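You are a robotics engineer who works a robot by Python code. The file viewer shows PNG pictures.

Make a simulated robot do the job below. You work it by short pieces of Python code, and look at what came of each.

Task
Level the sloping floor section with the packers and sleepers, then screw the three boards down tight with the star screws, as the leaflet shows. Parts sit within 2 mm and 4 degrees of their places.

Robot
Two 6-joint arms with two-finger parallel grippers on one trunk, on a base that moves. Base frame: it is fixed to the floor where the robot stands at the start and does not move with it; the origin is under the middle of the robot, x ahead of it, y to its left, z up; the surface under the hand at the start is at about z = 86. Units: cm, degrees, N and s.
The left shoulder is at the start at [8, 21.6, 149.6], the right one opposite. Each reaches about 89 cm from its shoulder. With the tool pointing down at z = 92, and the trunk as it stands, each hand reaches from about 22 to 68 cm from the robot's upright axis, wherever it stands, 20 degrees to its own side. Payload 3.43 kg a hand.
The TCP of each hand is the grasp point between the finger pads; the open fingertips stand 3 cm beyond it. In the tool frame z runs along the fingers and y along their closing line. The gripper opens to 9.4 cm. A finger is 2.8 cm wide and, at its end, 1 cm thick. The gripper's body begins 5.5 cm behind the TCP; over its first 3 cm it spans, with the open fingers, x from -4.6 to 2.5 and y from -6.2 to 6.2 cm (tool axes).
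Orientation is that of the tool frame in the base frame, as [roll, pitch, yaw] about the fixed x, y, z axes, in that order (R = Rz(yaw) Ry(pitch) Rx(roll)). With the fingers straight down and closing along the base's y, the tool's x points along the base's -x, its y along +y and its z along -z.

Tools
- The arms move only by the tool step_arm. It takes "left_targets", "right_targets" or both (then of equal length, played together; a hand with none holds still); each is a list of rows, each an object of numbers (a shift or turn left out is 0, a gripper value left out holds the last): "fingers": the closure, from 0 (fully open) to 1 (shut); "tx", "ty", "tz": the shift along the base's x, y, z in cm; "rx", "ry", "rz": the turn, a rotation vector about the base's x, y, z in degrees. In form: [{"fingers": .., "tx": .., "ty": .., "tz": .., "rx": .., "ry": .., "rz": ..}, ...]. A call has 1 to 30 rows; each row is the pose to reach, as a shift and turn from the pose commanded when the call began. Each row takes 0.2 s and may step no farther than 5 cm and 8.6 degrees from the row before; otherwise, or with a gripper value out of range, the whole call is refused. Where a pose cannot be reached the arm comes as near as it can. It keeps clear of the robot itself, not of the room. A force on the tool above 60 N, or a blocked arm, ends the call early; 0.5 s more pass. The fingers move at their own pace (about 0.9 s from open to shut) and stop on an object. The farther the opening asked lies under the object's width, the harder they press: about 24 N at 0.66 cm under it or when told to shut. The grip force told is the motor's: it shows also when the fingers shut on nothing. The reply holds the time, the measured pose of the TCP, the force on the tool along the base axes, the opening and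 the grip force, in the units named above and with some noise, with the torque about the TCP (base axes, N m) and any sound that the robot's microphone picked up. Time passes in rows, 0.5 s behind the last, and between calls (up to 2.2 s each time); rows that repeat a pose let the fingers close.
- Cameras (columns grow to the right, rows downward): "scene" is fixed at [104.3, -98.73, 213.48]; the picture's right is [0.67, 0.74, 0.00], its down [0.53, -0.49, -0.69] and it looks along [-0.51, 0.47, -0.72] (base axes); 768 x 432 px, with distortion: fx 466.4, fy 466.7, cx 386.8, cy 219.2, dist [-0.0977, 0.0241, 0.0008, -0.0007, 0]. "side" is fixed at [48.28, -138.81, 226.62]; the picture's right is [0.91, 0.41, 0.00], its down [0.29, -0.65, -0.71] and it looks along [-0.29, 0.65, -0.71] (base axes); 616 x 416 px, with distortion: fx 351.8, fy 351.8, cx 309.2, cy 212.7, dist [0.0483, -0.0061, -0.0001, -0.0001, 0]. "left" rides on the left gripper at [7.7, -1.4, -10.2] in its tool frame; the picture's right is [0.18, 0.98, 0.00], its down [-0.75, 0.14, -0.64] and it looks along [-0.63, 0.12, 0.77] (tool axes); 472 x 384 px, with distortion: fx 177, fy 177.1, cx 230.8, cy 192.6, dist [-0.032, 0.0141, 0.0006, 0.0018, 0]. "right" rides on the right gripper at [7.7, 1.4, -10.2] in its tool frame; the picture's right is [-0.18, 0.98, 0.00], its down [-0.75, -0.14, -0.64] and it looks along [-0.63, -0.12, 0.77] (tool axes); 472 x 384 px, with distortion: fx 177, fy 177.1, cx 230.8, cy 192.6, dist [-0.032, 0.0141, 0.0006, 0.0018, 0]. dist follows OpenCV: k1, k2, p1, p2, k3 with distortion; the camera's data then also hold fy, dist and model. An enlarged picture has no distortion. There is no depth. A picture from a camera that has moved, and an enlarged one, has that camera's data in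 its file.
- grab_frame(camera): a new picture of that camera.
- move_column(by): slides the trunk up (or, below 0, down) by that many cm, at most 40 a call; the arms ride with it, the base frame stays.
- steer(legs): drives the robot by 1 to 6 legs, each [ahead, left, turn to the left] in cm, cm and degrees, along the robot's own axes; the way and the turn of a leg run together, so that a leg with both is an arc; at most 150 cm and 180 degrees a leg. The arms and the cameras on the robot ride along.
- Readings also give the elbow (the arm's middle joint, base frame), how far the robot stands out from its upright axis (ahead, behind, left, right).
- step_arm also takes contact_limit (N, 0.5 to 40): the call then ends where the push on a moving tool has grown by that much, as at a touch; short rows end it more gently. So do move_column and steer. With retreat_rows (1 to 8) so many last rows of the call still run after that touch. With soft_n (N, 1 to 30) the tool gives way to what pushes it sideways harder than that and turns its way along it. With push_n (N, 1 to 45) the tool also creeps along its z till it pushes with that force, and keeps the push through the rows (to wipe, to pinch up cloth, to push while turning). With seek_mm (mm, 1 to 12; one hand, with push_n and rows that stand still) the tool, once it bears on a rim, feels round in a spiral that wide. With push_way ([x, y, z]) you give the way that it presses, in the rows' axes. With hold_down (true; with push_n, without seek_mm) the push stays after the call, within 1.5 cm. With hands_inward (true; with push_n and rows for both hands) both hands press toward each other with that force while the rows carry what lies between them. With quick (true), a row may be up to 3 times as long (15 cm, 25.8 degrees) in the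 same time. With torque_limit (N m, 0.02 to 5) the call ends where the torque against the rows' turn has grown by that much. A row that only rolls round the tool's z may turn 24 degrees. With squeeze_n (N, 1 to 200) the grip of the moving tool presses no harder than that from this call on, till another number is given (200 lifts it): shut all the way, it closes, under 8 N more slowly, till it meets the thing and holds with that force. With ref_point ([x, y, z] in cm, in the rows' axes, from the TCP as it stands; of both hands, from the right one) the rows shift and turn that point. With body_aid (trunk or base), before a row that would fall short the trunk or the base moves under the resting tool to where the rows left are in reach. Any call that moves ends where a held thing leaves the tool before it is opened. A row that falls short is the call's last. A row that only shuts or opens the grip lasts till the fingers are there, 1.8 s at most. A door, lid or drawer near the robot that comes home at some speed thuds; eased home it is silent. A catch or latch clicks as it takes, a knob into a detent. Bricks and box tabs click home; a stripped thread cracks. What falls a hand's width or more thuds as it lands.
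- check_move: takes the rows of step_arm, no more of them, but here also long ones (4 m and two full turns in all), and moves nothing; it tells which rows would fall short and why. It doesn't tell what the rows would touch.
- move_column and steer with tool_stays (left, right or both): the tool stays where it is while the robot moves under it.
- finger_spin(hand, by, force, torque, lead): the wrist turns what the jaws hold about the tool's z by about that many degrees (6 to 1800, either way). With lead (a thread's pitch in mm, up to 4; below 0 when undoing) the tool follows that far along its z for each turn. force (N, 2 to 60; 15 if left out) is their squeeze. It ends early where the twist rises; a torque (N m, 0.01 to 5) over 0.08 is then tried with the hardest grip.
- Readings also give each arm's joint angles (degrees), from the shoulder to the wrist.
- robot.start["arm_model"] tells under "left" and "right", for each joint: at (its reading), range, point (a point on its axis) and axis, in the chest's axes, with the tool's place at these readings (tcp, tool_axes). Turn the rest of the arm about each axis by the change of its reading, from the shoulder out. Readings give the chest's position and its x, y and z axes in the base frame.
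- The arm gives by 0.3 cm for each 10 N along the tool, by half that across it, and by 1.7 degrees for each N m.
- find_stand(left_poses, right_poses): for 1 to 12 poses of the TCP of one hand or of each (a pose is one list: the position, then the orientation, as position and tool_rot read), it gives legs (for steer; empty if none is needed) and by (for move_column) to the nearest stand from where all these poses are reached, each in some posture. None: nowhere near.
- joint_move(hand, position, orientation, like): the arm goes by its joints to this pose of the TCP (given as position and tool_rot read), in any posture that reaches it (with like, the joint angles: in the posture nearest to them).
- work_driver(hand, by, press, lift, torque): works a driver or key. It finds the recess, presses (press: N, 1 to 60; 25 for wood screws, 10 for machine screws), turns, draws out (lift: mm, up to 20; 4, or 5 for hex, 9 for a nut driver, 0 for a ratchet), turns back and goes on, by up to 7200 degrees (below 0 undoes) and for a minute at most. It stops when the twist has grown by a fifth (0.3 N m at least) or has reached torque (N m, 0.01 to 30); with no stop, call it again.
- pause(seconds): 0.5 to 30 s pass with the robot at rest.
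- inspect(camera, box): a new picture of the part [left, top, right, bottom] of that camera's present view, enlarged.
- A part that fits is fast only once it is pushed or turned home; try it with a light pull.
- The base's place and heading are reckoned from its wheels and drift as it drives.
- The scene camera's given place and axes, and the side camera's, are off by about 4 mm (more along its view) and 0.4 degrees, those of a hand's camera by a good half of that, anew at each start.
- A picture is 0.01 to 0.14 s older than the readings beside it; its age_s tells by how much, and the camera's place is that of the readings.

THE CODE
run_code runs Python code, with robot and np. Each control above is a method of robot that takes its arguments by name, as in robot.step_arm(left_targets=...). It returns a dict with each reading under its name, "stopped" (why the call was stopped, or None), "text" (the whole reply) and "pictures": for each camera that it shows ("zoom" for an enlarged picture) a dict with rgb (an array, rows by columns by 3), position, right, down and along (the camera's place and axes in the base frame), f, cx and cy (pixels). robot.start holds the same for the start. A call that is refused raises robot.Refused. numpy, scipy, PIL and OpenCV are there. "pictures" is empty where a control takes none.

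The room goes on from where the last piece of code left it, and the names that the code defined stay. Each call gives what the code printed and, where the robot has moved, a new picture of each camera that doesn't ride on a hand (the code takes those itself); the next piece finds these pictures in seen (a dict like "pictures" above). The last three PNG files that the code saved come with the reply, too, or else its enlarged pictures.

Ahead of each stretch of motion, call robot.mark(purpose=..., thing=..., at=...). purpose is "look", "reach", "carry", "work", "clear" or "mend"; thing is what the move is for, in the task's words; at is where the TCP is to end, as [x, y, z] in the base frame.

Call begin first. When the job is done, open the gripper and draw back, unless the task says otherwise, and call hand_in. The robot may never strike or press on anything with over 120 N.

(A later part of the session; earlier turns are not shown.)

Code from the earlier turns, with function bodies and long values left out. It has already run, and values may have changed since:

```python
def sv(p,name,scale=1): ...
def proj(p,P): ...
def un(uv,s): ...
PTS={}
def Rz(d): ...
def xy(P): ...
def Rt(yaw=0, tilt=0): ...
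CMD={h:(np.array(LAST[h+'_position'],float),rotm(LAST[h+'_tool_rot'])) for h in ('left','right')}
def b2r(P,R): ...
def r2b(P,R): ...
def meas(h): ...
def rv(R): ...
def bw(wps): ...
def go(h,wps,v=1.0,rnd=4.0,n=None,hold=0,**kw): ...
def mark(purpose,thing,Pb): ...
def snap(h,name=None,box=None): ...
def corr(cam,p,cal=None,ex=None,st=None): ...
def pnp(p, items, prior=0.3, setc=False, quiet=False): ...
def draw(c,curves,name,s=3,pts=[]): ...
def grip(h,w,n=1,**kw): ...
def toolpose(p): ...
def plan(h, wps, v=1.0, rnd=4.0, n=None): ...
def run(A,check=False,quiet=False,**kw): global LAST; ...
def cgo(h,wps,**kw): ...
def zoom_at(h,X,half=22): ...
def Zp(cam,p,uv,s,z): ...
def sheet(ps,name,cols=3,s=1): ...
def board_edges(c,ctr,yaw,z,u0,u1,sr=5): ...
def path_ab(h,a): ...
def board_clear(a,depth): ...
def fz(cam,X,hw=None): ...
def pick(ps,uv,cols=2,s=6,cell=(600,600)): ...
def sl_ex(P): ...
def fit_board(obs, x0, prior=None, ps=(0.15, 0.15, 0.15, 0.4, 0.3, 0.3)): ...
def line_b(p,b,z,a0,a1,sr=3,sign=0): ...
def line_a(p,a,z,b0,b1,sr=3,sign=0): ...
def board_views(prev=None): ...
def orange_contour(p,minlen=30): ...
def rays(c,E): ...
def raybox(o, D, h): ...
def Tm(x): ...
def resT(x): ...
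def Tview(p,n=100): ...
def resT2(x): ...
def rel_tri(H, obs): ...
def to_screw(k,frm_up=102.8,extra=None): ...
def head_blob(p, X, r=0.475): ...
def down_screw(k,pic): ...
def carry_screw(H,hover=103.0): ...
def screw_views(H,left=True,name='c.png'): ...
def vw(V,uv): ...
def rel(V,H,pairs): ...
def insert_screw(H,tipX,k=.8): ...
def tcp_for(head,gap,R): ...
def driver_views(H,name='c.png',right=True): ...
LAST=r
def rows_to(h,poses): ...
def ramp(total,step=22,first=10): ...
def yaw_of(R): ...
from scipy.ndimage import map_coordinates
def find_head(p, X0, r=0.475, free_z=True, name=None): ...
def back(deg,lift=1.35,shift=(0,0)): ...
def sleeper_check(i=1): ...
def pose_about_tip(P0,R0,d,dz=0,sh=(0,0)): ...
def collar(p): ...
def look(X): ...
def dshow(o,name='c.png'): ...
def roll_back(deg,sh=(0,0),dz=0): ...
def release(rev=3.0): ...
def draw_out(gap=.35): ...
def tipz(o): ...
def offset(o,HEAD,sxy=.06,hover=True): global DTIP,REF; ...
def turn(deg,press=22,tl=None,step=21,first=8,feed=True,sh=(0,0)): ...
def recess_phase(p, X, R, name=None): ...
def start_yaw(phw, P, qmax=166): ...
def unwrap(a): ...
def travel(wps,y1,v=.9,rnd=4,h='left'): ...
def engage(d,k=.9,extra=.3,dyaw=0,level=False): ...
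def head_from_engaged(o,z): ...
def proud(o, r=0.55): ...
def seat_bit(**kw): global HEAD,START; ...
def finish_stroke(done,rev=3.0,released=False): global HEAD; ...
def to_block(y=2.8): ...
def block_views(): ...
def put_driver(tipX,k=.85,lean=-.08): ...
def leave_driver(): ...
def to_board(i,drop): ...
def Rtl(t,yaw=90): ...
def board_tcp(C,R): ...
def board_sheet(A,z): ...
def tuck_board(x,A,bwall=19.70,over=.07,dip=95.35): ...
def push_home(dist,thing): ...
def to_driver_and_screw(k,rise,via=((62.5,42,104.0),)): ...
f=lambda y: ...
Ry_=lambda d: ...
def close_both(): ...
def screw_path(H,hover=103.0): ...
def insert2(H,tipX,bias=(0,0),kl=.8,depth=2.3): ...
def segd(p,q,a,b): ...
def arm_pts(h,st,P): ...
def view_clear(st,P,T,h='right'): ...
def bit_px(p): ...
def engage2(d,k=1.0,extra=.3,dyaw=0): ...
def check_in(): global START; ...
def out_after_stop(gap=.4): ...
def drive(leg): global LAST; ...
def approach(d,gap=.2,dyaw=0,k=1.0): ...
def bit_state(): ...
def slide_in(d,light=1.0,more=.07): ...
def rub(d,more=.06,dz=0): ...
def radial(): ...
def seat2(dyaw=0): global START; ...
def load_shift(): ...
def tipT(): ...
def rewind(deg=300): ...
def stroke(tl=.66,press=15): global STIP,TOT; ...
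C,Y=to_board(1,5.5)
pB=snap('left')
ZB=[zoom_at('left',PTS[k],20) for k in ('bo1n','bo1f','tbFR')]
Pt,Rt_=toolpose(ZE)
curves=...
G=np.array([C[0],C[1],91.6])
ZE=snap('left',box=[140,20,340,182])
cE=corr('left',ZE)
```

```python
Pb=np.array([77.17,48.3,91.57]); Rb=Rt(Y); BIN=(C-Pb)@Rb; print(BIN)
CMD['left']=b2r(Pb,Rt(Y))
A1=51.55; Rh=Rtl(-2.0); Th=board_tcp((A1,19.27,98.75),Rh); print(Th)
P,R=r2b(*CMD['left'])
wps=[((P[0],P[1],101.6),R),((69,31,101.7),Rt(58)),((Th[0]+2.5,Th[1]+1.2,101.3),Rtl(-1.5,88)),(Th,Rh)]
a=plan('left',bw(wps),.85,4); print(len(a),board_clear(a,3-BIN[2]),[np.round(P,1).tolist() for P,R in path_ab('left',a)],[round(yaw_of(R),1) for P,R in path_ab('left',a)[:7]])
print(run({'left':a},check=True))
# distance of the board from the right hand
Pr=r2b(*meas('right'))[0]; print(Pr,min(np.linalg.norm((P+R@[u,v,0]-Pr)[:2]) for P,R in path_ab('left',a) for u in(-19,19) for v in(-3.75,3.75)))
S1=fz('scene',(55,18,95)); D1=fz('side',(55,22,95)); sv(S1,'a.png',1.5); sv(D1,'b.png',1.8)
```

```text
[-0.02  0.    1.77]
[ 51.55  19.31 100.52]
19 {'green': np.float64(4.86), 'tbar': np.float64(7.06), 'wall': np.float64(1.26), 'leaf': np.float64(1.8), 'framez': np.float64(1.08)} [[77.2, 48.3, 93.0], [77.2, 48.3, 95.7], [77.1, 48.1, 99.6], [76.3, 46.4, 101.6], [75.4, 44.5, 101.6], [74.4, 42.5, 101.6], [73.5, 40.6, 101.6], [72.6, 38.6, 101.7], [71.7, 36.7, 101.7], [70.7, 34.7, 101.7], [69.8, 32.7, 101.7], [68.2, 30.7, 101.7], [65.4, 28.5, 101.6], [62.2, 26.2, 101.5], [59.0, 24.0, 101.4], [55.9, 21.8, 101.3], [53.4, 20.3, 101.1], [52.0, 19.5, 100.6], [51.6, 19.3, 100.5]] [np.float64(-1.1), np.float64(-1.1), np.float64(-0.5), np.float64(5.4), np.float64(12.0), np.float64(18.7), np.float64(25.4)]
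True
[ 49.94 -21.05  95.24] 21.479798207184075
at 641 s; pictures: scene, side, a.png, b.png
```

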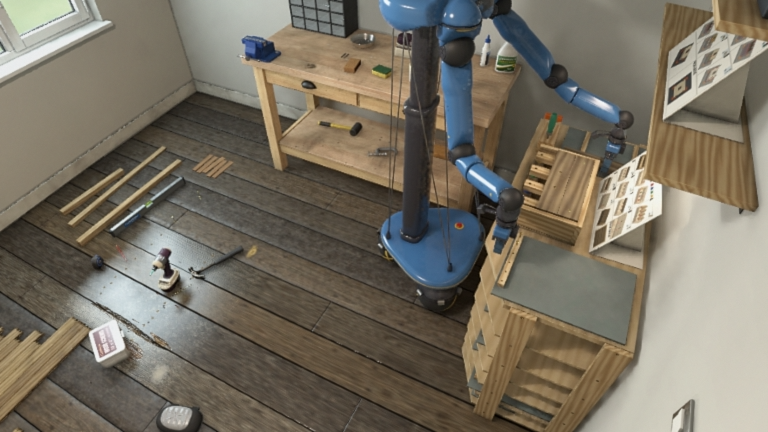

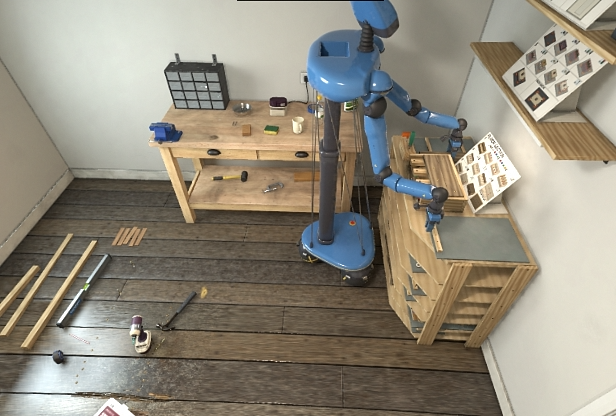

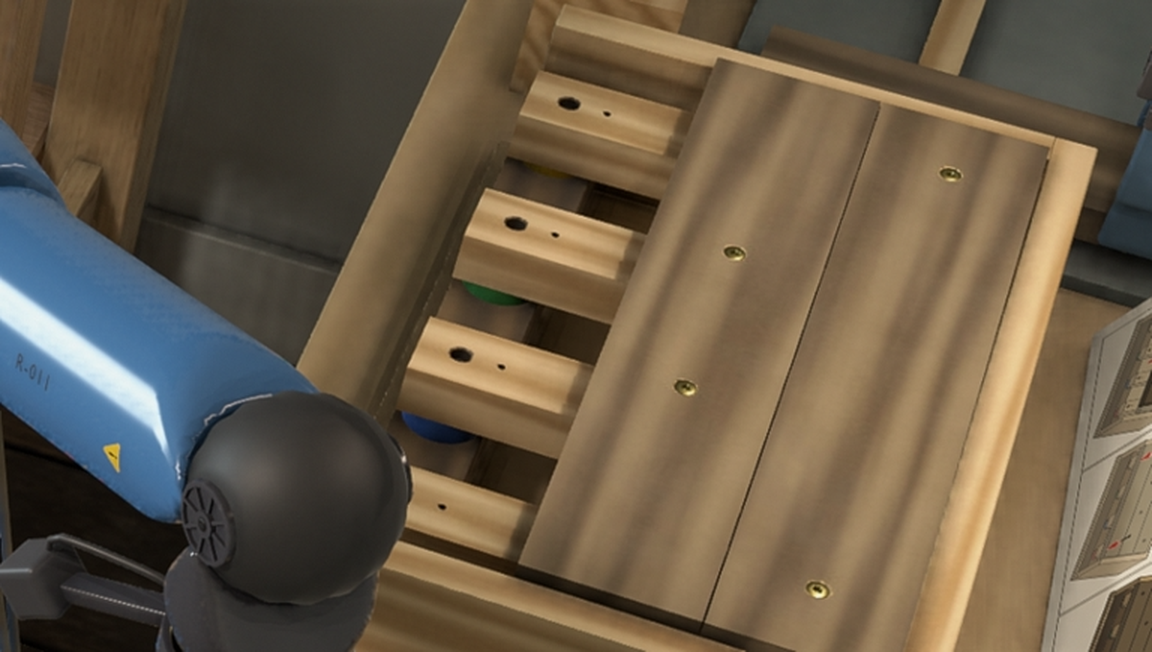

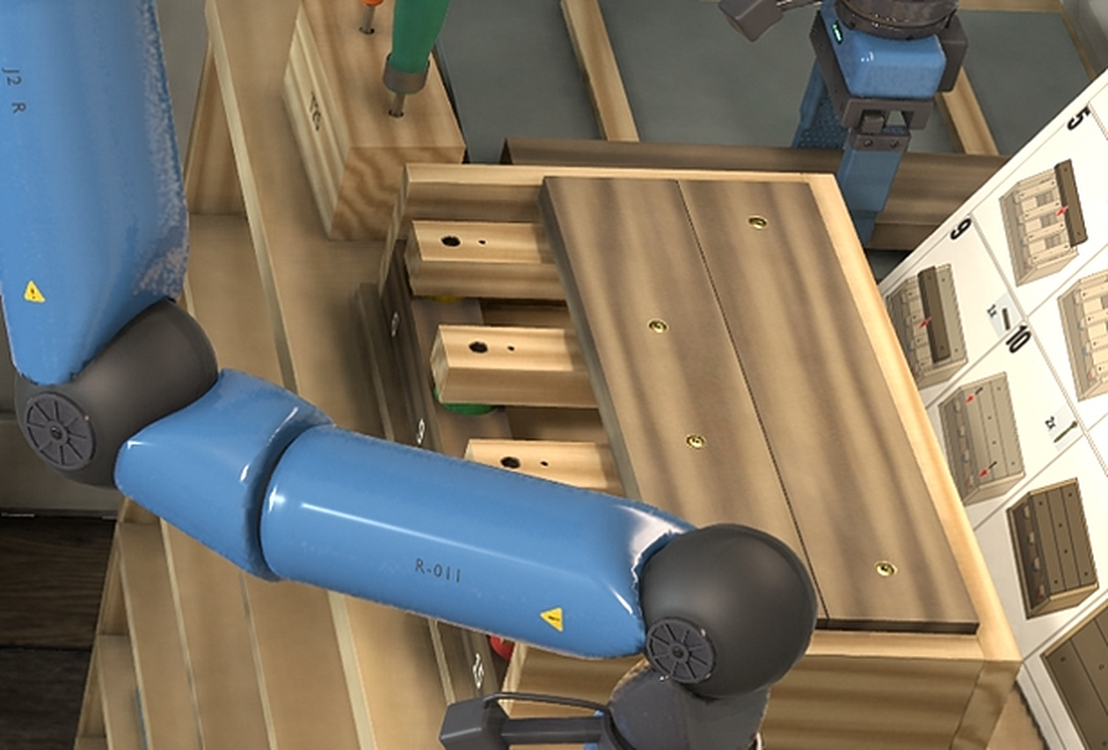

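```python
PIL=[Zp('scene',S1,uv,1.5,94.78) for uv in [(441.5,506.5),(501,366.5),(555.5,234.5),(606.5,113.5)]]; print(np.round(PIL,2))
print('middle screws',Zp('scene',S1,(734.5,253.5),1.5,96.52),Zp('scene',S1,(685.5,387.5),1.5,96.52),'mid edge',line_a(S1,56.8,96.57,2,12),line_a(S1,56.8,96.57,27,37))
mark('carry','front board',(A1,19.6,98.35))
run({'left':a})
S1,D1,cs=board_sheet(A1,98.6); sv(S1,'b.png',1.5)
p=snap('left','LP'); sv(p,'c.png',2)
```

```text
[[53.    4.64 94.78]
 [52.99 14.6  94.78]
 [52.93 24.64 94.78]
 [52.9  34.5  94.78]]
middle screws [60.53 24.66 96.52] [60.58 14.72 96.52] mid edge (np.float64(56.8), np.float64(0.01), 25) (np.float64(56.699), np.float64(0.015), 22)
t 645.3 stopped: None trunk 144.98 []
  left ab [ 51.55  19.25 100.61] err [-0.   -0.06  0.09] [ 0.2   0.1  -0.62] F [-0.81 -0.44 -2.  ] T [-0.01  0.01  0.01] w 7.51 24.4 q [ -42.   18.    0.   96.    1. -113.  133.]
cell 600 600
at 645 s; pictures: scene, side, a.png, b.png, c.png
```

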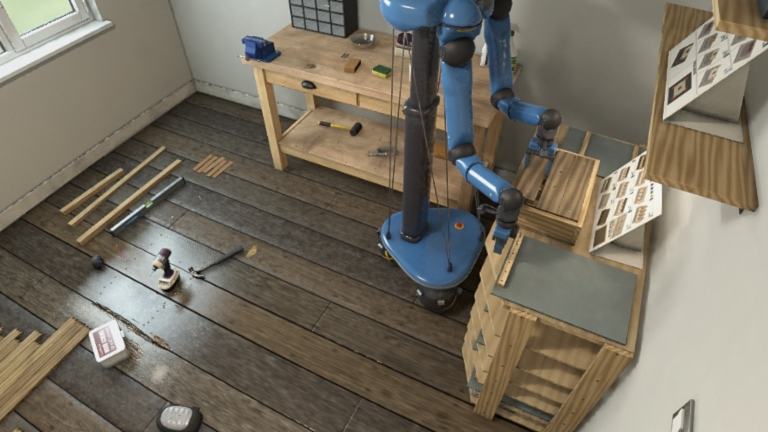

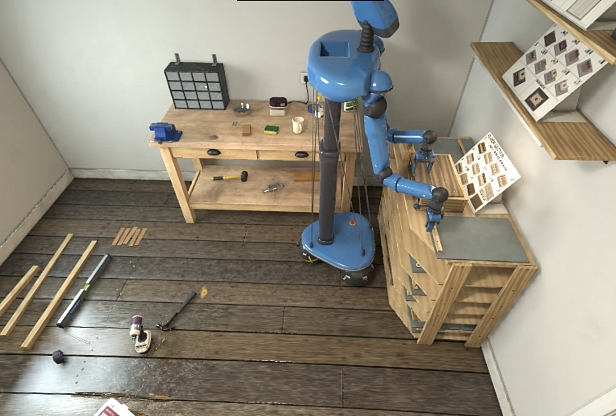

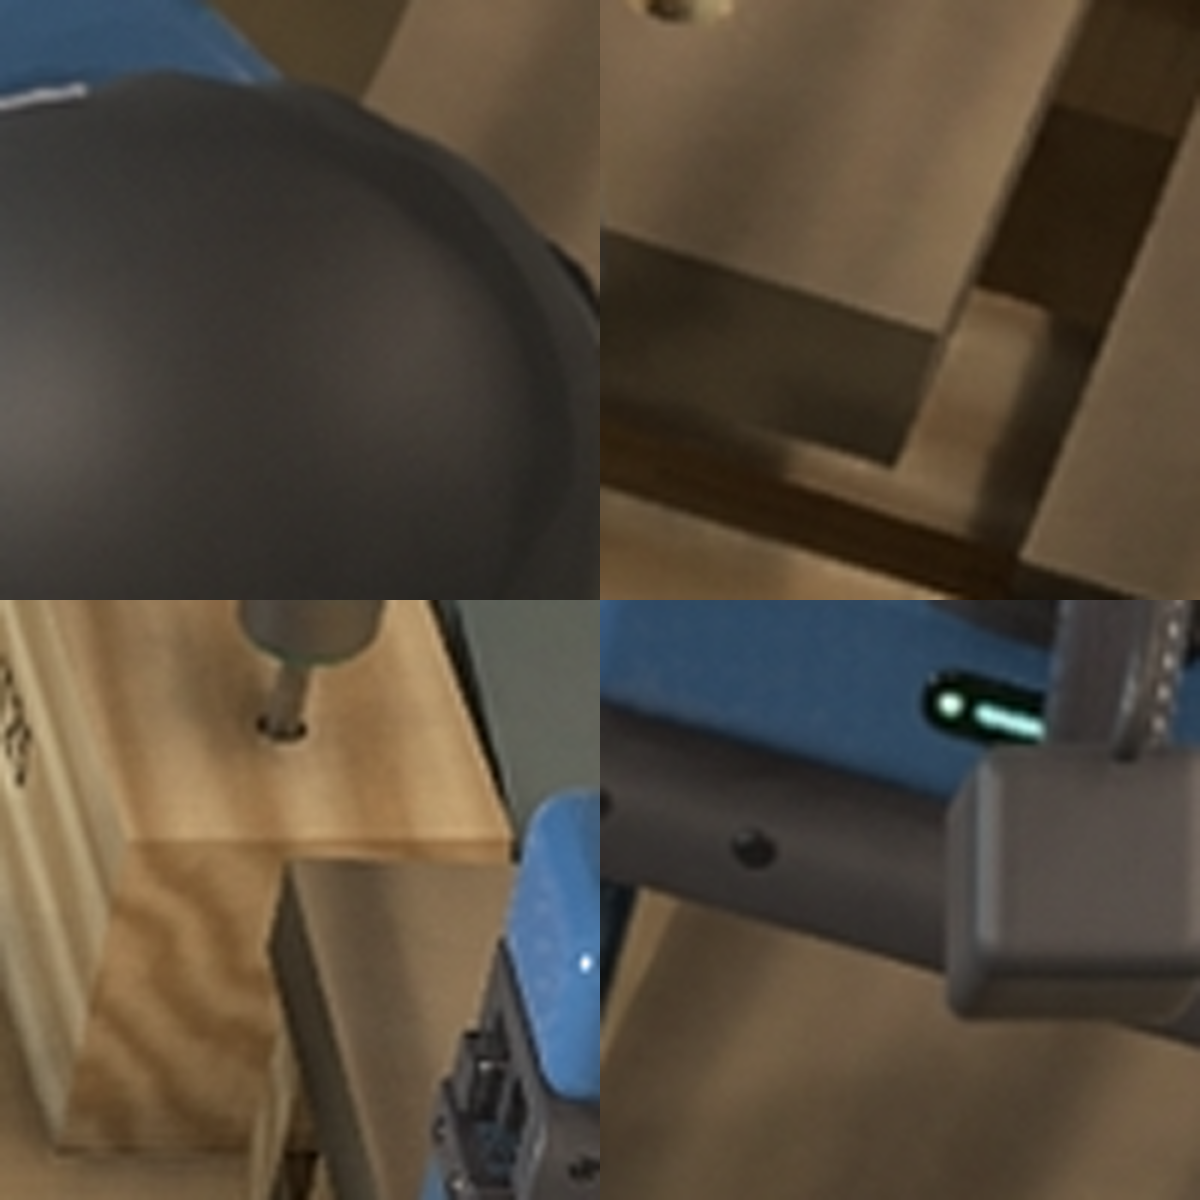

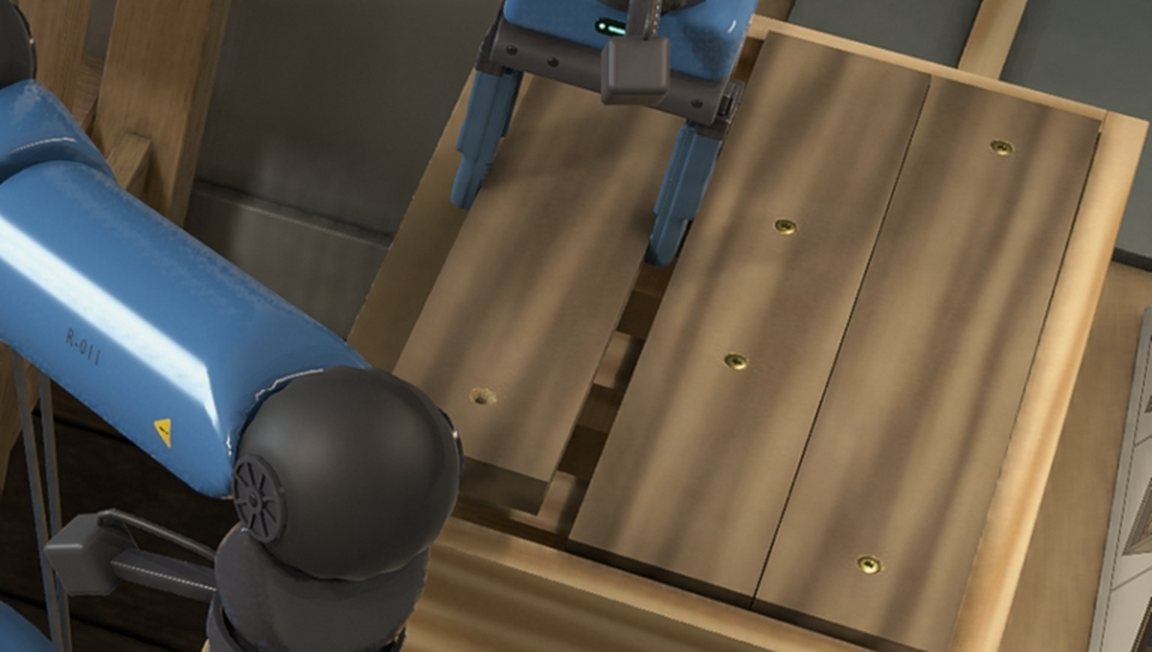

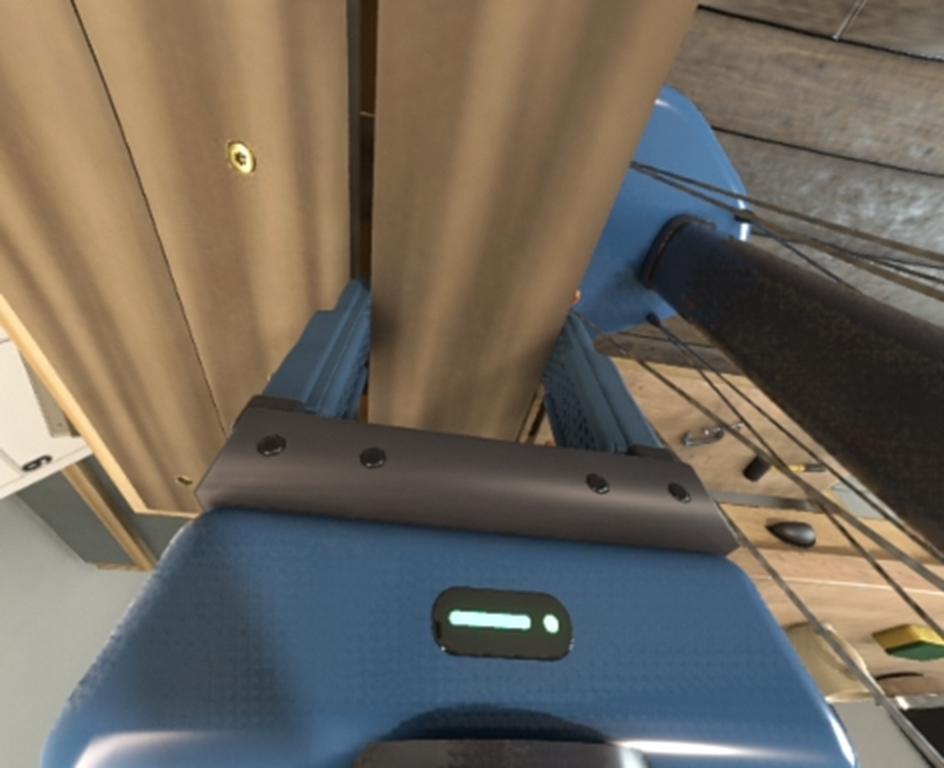

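```python
XMR=np.array([60.55,14.62,96.5]); zz=zoom_at('left',xy(XMR),22); hh=find_head(zz,XMR,name='a.png'); print(hh)
Pb,Rb=pnp(zz,[(zz,xy(XMR),hh[2],1.0)],prior=.12); Cb=Pb+Rb@BIN; print('by hand',Cb,rv(Rb@Rt(90).T))
obs=[(pick(cs,(941,335)),(3.75,-19,0)),(pick(cs,(895,467)),(3.75,-19,-1.8)),(pick(cs,(288,861)),(-3.75,19,0)),(pick(cs,(268,946)),(-3.75,19,-1.8)),((S1,un((483.5,397),1.5)),(0,-15,0))]
x,M=fit_board(obs,np.r_[Cb,0,0,rv(Rb@Rt(90).T)[0]],ps=(.12,.1,.08,.4,.3,.3))
for L_ in [(3.75,-19,-1.8),(-3.75,-19,-1.8),(3.75,19,-1.8),(-3.75,19,-1.8)]: print(L_,x[:3]+M@np.array(L_))
```

```text
(array([60.51, 14.42, 96.5 ]), np.float64(0.46292811296104086), array([235.4 , 163.38]), 58, np.float32(33.9))
pnp ex [-0.05  0.19  0.03  0.01 -0.    0.03] sd [0.05 0.04 0.11 0.12 0.12 0.12] n 1 maxres 0.1 tool ab [ 51.61  19.41 100.66]
by hand [51.6  19.38 98.89] [-1.77  0.08 -0.54]
board [51.73 19.29 98.8  -0.1   0.17 -1.95] sd [0.02 0.08 0.07 0.07 0.28 0.08] res [-0.3  0.2  1.4 -0.6 -0.  -0.9  0.   0.3 -1.2  0.2]
(3.75, -19, -1.8) [55.44  0.23 97.64]
(-3.75, -19, -1.8) [47.94  0.24 97.66]
(3.75, 19, -1.8) [55.51 38.21 96.35]
(-3.75, 19, -1.8) [48.01 38.22 96.37]
at 645 s; pictures: a.png
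```

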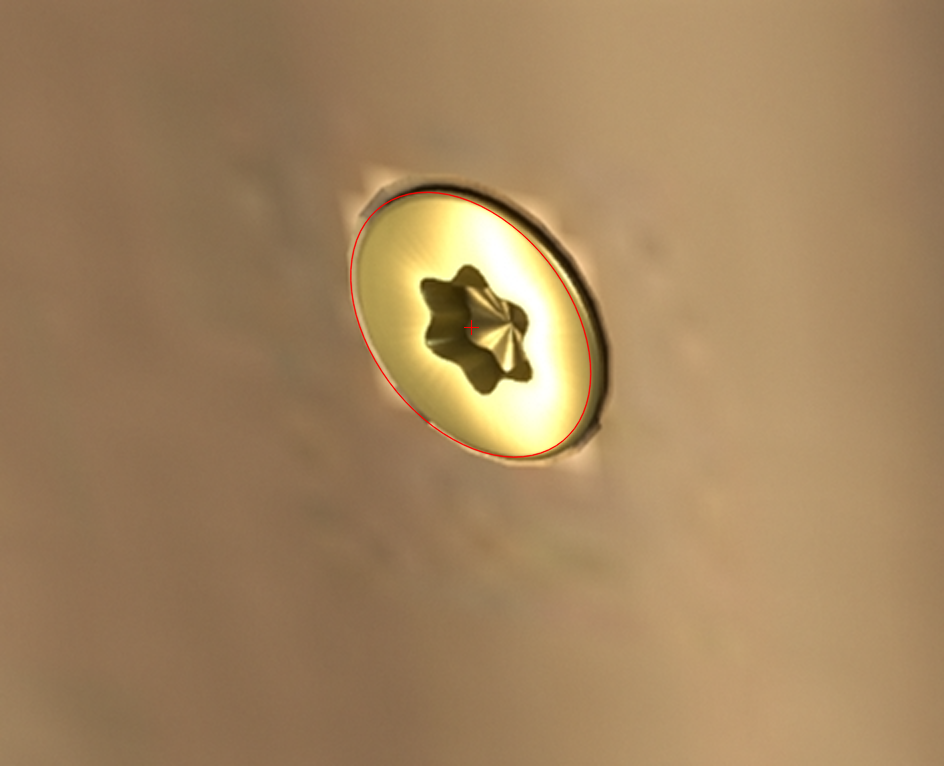

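```python
A1=51.52
tuck_board(x,A1)
S1,D1,cs=board_sheet(A1,96.6); sv(S1,'b.png',1.5)
print('R end',line_b(S1,.7,96.57,52,55),'L end',line_b(D1,38.78,96.58,48,50.5),'back edge',line_a(S1,55.27,96.57,1,10))
print('mid board R end',line_b(S1,.7,96.57,58,63))
```

```text
t 648.0 stopped: None trunk 145.02 []
  left ab [51.42 19.67 98.49] err [ 0.08 -0.06  0.32] [-0.15  0.11 -0.42] F [-0.54 -0.87  5.8 ] T [ 0.05 -0.13 -0.09] w 7.51 24.2 q [ -43.   17.    0.   93.    0. -110.  133.]
cell 600 600
R end (np.float64(0.719), np.float64(0.004), 25) L end (np.float64(38.796), np.float64(0.035), 25) back edge (np.float64(55.24), np.float64(0.014), 25)
mid board R end (np.float64(0.615), np.float64(0.008), 25)
at 648 s; pictures: scene, side, a.png, b.png
```

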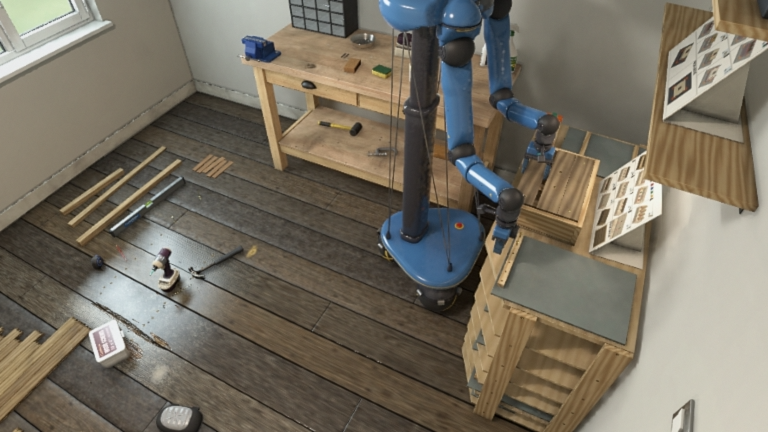

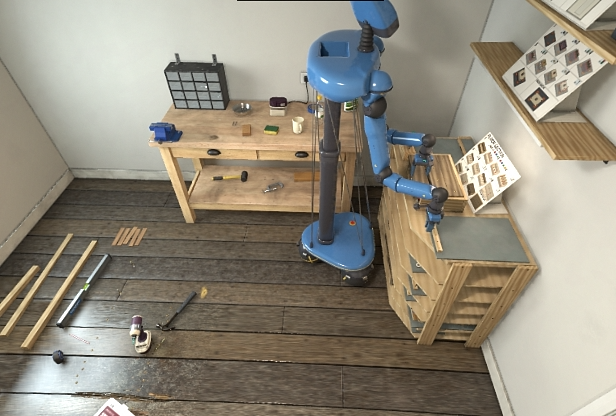

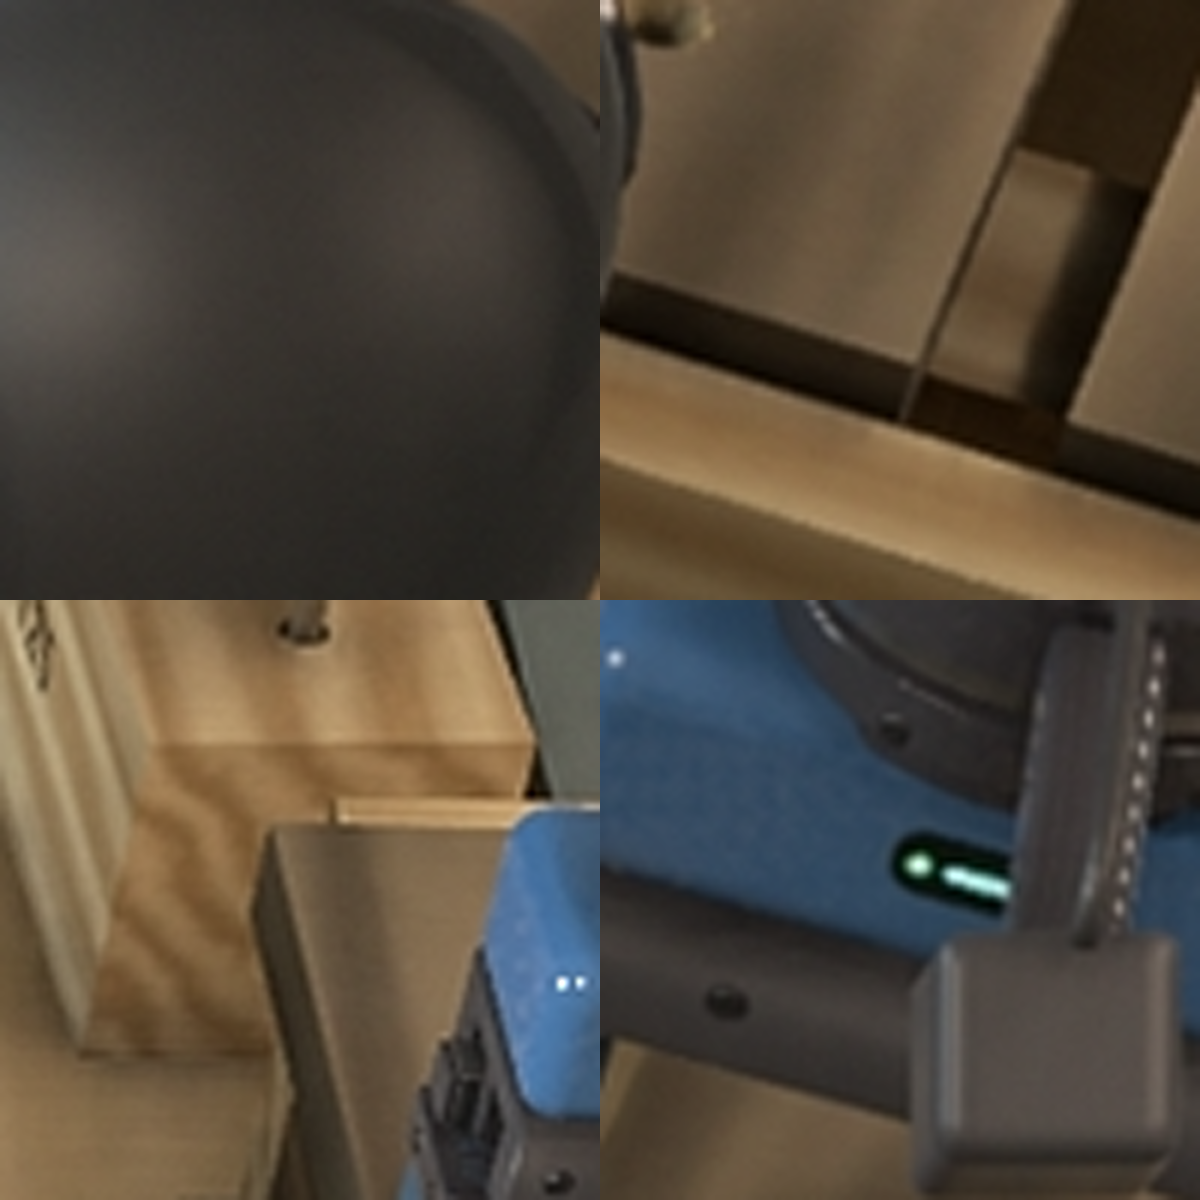

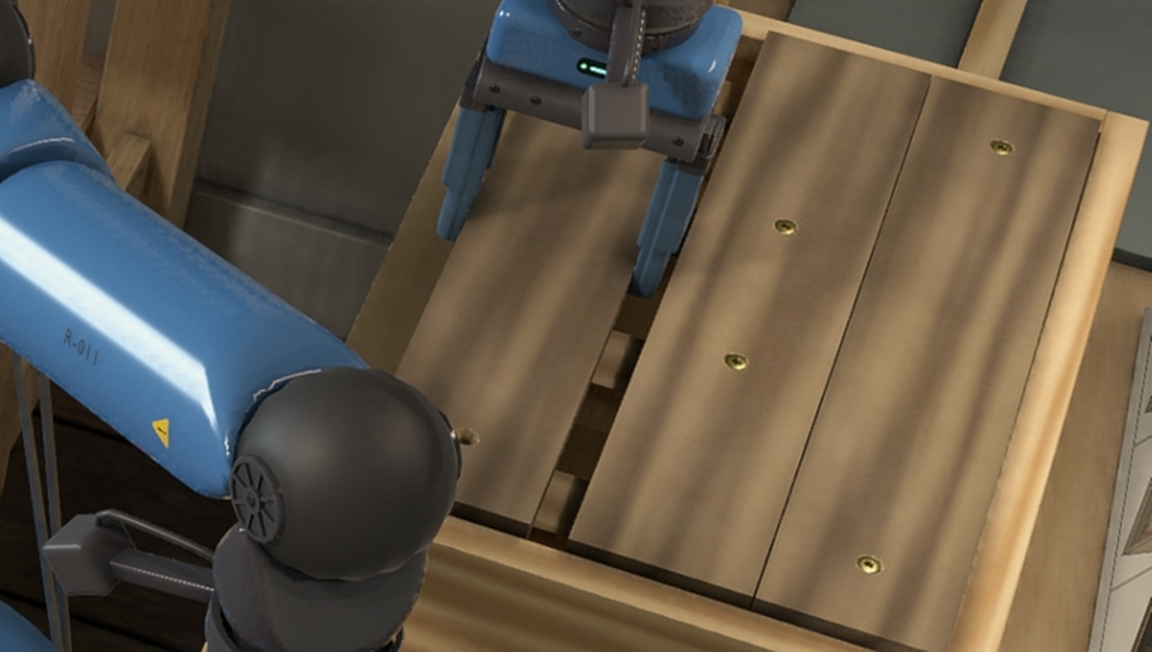

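```python
push_home(1.52,'front board')
S1,D1,cs=board_sheet(53.0,96.6); sv(S1,'b.png',1.5); sv(D1,'c.png',1.8)
print('R end',line_b(S1,.7,96.57,52,56),'L end',line_b(D1,38.78,96.58,49.5,51),'front edge',line_a(S1,49.25,96.57,9,14),line_a(D1,49.2,96.57,32,38))
```

```text
t 649.1 stopped: None trunk 145.03 []
  left ab [51.38 19.46 98.29] err [ 0.04 -0.12  0.07] [ 0.35  0.31 -0.51] F [0.52 0.23 0.5 ] T [ 0.    0.   -0.03] w 8.0 0.1 q [ -43.   18.    0.   92.   -0. -110.  133.]
t 650.8 stopped: None trunk 145.03 []
  left ab [52.22 19.45 99.64] err [-0.12 -0.12  0.29] [ 0.6   0.41 -0.12] F [-1.6  -0.57  0.  ] T [-0.01  0.15  0.03] w 8.03 0.0 q [ -47.   14.    0.   99.  -10. -104.  134.]
cell 600 600
Traceback (most recent call last):
  File "code235", line 3, in <module>
    print('R end',line_b(S1,.7,96.57,52,56),'L end',line_b(D1,38.78,96.58,49.5,51),'front edge',line_a(S1,49.25,96.57,9,14),line_a(D1,49.2,96.57,32,38))
                                                                                                ~~~~~~^^^^^^^^^^^^^^^^^^^^^
  File "code99", line 7, in line_a
    m=np.median(Q[:,0]); return round(m,3),round(np.std(Q[:,0]),3),len(Q)
                ~^^^^^
IndexError: too many indices for array: array is 1-dimensional, but 2 were indexed
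at 651 s; pictures: scene, side, a.png, b.png, c.png
```

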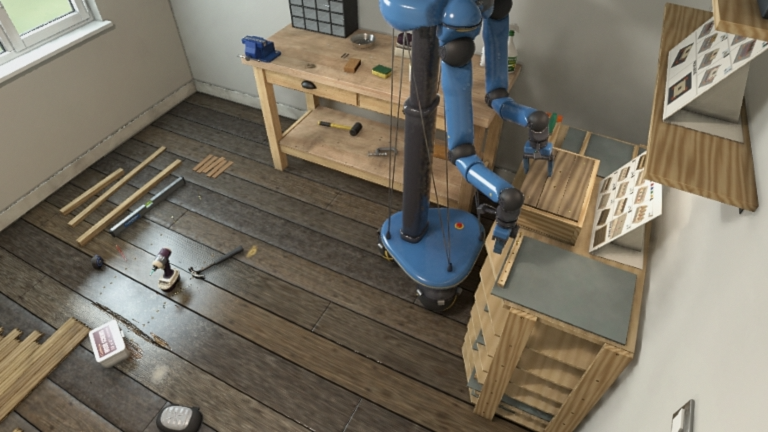

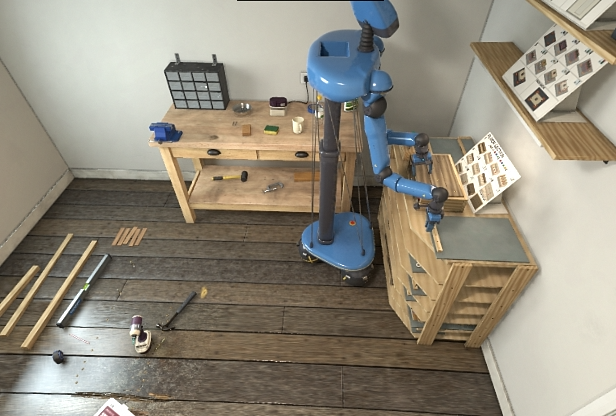

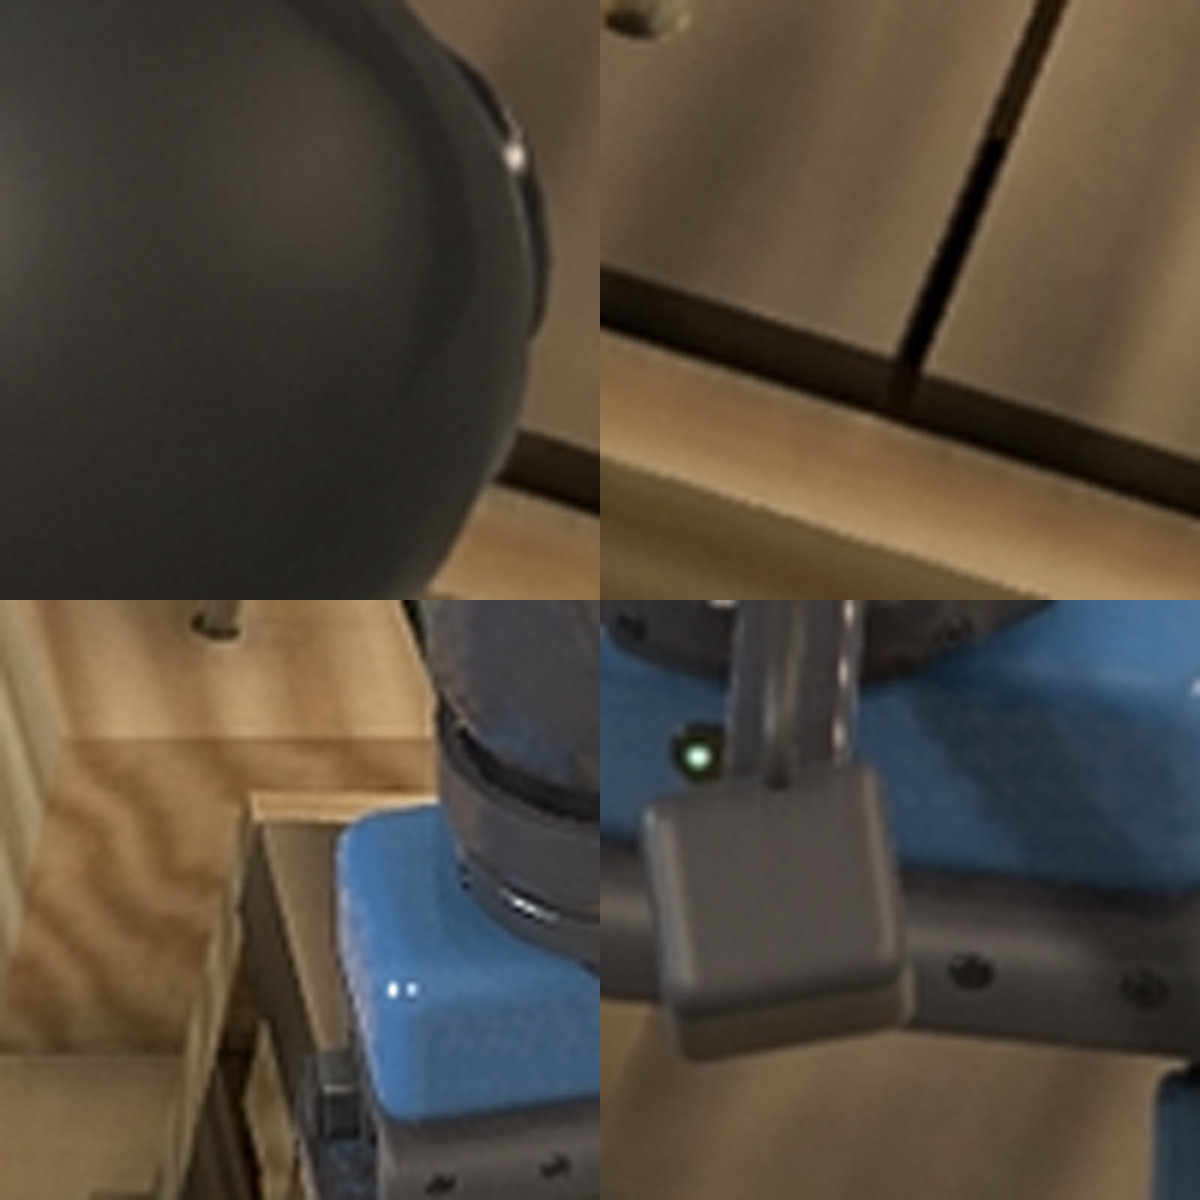

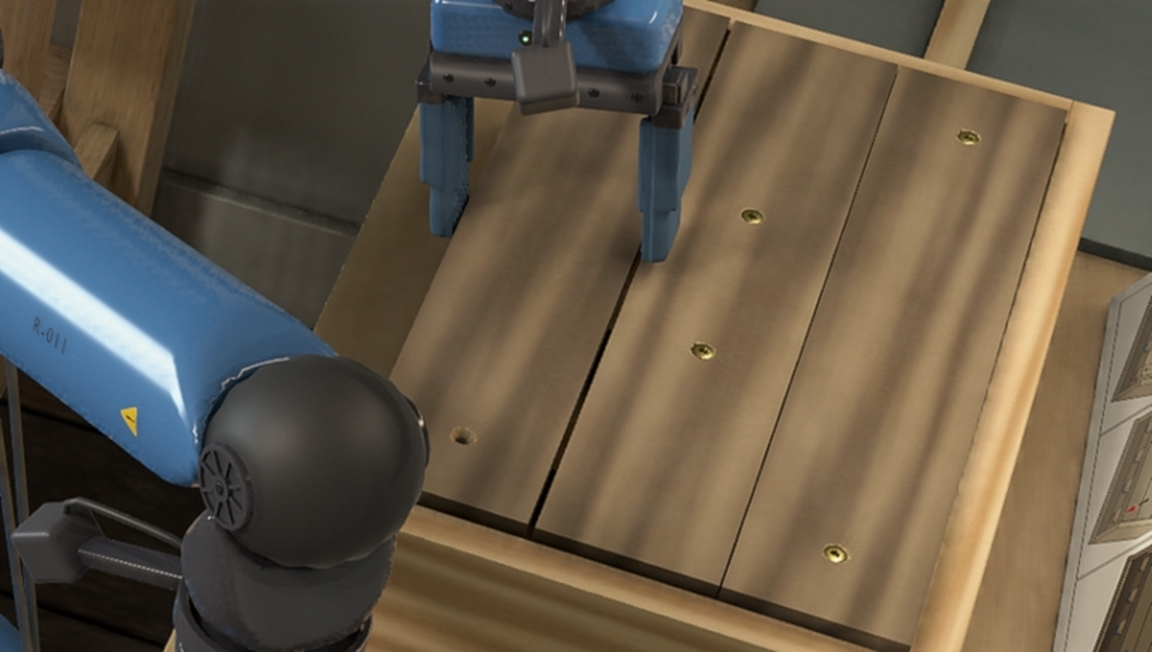

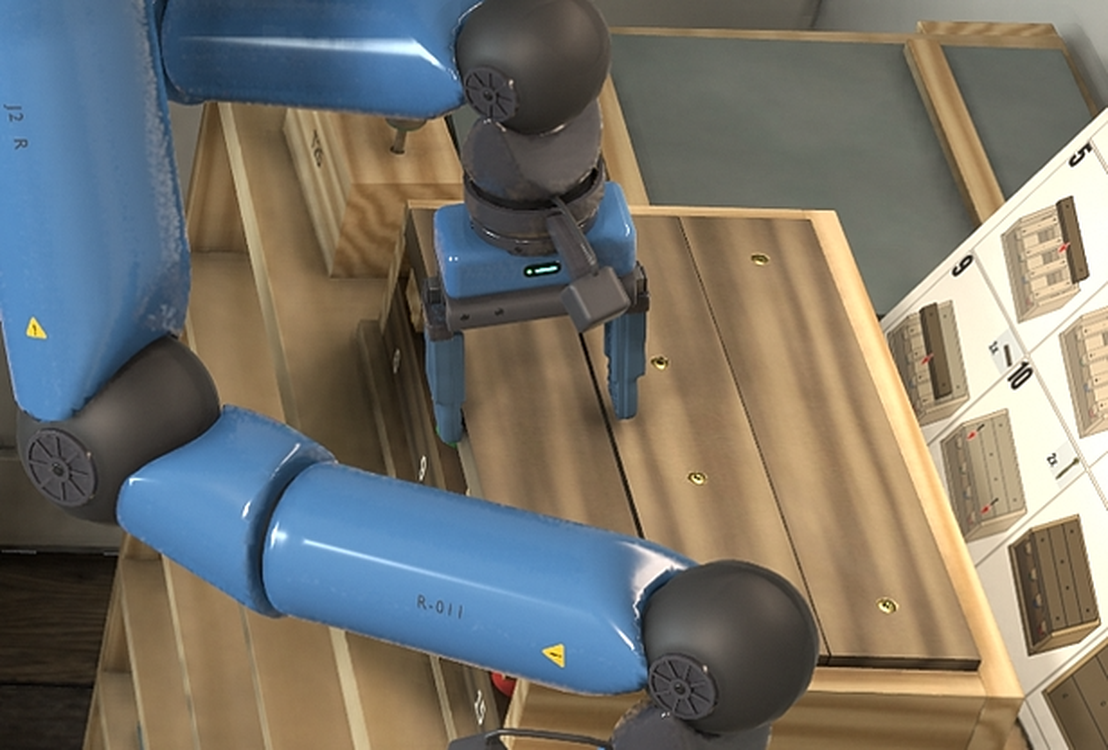

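```python
def gap_profile(p,b0,b1,a0=56.1,a1=57.2,z=96.57):
    c=corr(p['cam'],p); g=p['rgb'].astype(np.float32).mean(2); aa=np.arange(a0,a1,.02)
    pr=np.array([np.mean([map_coordinates(g,proj(c,xy((a_,b_,z)))[0][::-1,None],order=1)[0] for b_ in np.linspace(b0,b1,12)]) for a_ in aa])
    lo=pr.min(); j=pr.argmin(); hl=(pr[:5].mean()+lo)/2; hr=(pr[-5:].mean()+lo)/2
    l=j
    while l>0 and pr[l]<hl: l-=1
    r=j
    while r<len(pr)-1 and pr[r]<hr: r+=1
    return round(aa[l],2),round(aa[r],2),round(float(lo)),round(float(pr[:5].mean()))
for b0,b1 in [(1.5,4),(8,11),(15,17),(33,37)]: print(b0,gap_profile(S1,b0,b1),'back joint',gap_profile(S1,b0,b1,63.8,64.9))
print('hole',Zp('scene',S1,(463,436.5),1.5,96.58))
zz=snap('left',box=[150,10,230,110]); sv(zz,'a.png',2); cz=corr('left',zz)
for b0,b1 in [(12,14),(15,17)]: print('hand',gap_profile(zz,b0,b1))
```

```text
1.5 (np.float64(56.52), np.float64(56.82), 1, 96) back joint (np.float64(64.34), np.float64(64.48), 45, 115)
8 (np.float64(56.52), np.float64(56.8), 14, 93) back joint (np.float64(64.32), np.float64(64.46), 53, 130)
15 (np.float64(56.5), np.float64(56.78), 26, 80) back joint (np.float64(64.3), np.float64(64.44), 60, 129)
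33 (np.float64(56.48), np.float64(56.7), 19, 76) back joint (np.float64(64.18), np.float64(64.32), 61, 79)
hole [52.77  4.7  96.58]
hand (np.float64(56.6), np.float64(56.9), 4, 101)
hand (np.float64(56.6), np.float64(56.88), 3, 41)
at 651 s; pictures: a.png
```

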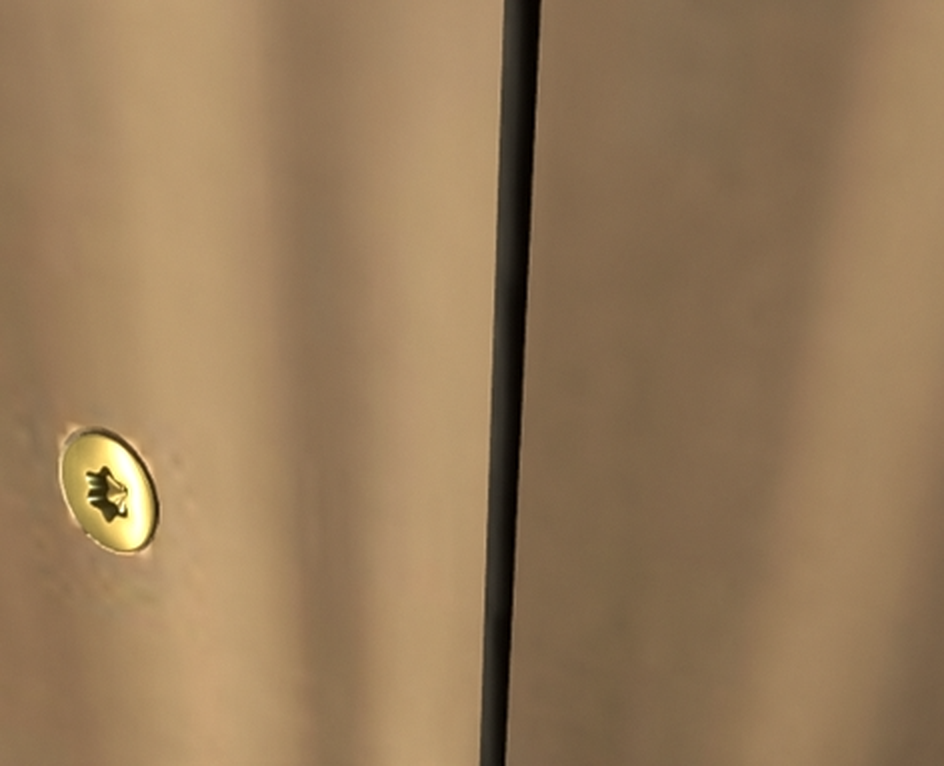

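```python
P0,R0=r2b(*CMD['left']); mark('work','front board',P0+[.25,0,0])
go('left',[(P0+[.25,0,0],R0)],n=3,contact_limit=7)
S1=fz('scene',(55,14,96)); sv(S1,'b.png',1.5)
for b0,b1 in [(1.5,4),(8,11),(15,17),(33,37)]: print(b0,gap_profile(S1,b0,b1))
print('R end',line_b(S1,.7,96.57,52,56))
zz=snap('left',box=[150,10,230,110]); print('hand',gap_profile(zz,12,14))
```

```text
t 651.9 stopped: None trunk 145.03 []
  left ab [52.43 19.68 99.44] err [-0.15  0.1   0.09] [ 0.7   0.51 -0.12] F [-3.91  0.4  -1.5 ] T [0.02 0.07 0.04] w 8.08 2.4 q [ -46.   14.    0.   98.  -10. -104.  134.]
1.5 (np.float64(56.1), np.float64(56.2), 87, 88)
8 (np.float64(56.1), np.float64(56.78), 91, 92)
15 (np.float64(56.1), np.float64(56.8), 77, 78)
33 (np.float64(56.16), np.float64(56.4), 70, 71)
R end (np.float64(0.737), np.float64(0.005), 25)
hand (np.float64(56.36), np.float64(56.8), 91, 92)
at 652 s; pictures: scene, side, b.png
```

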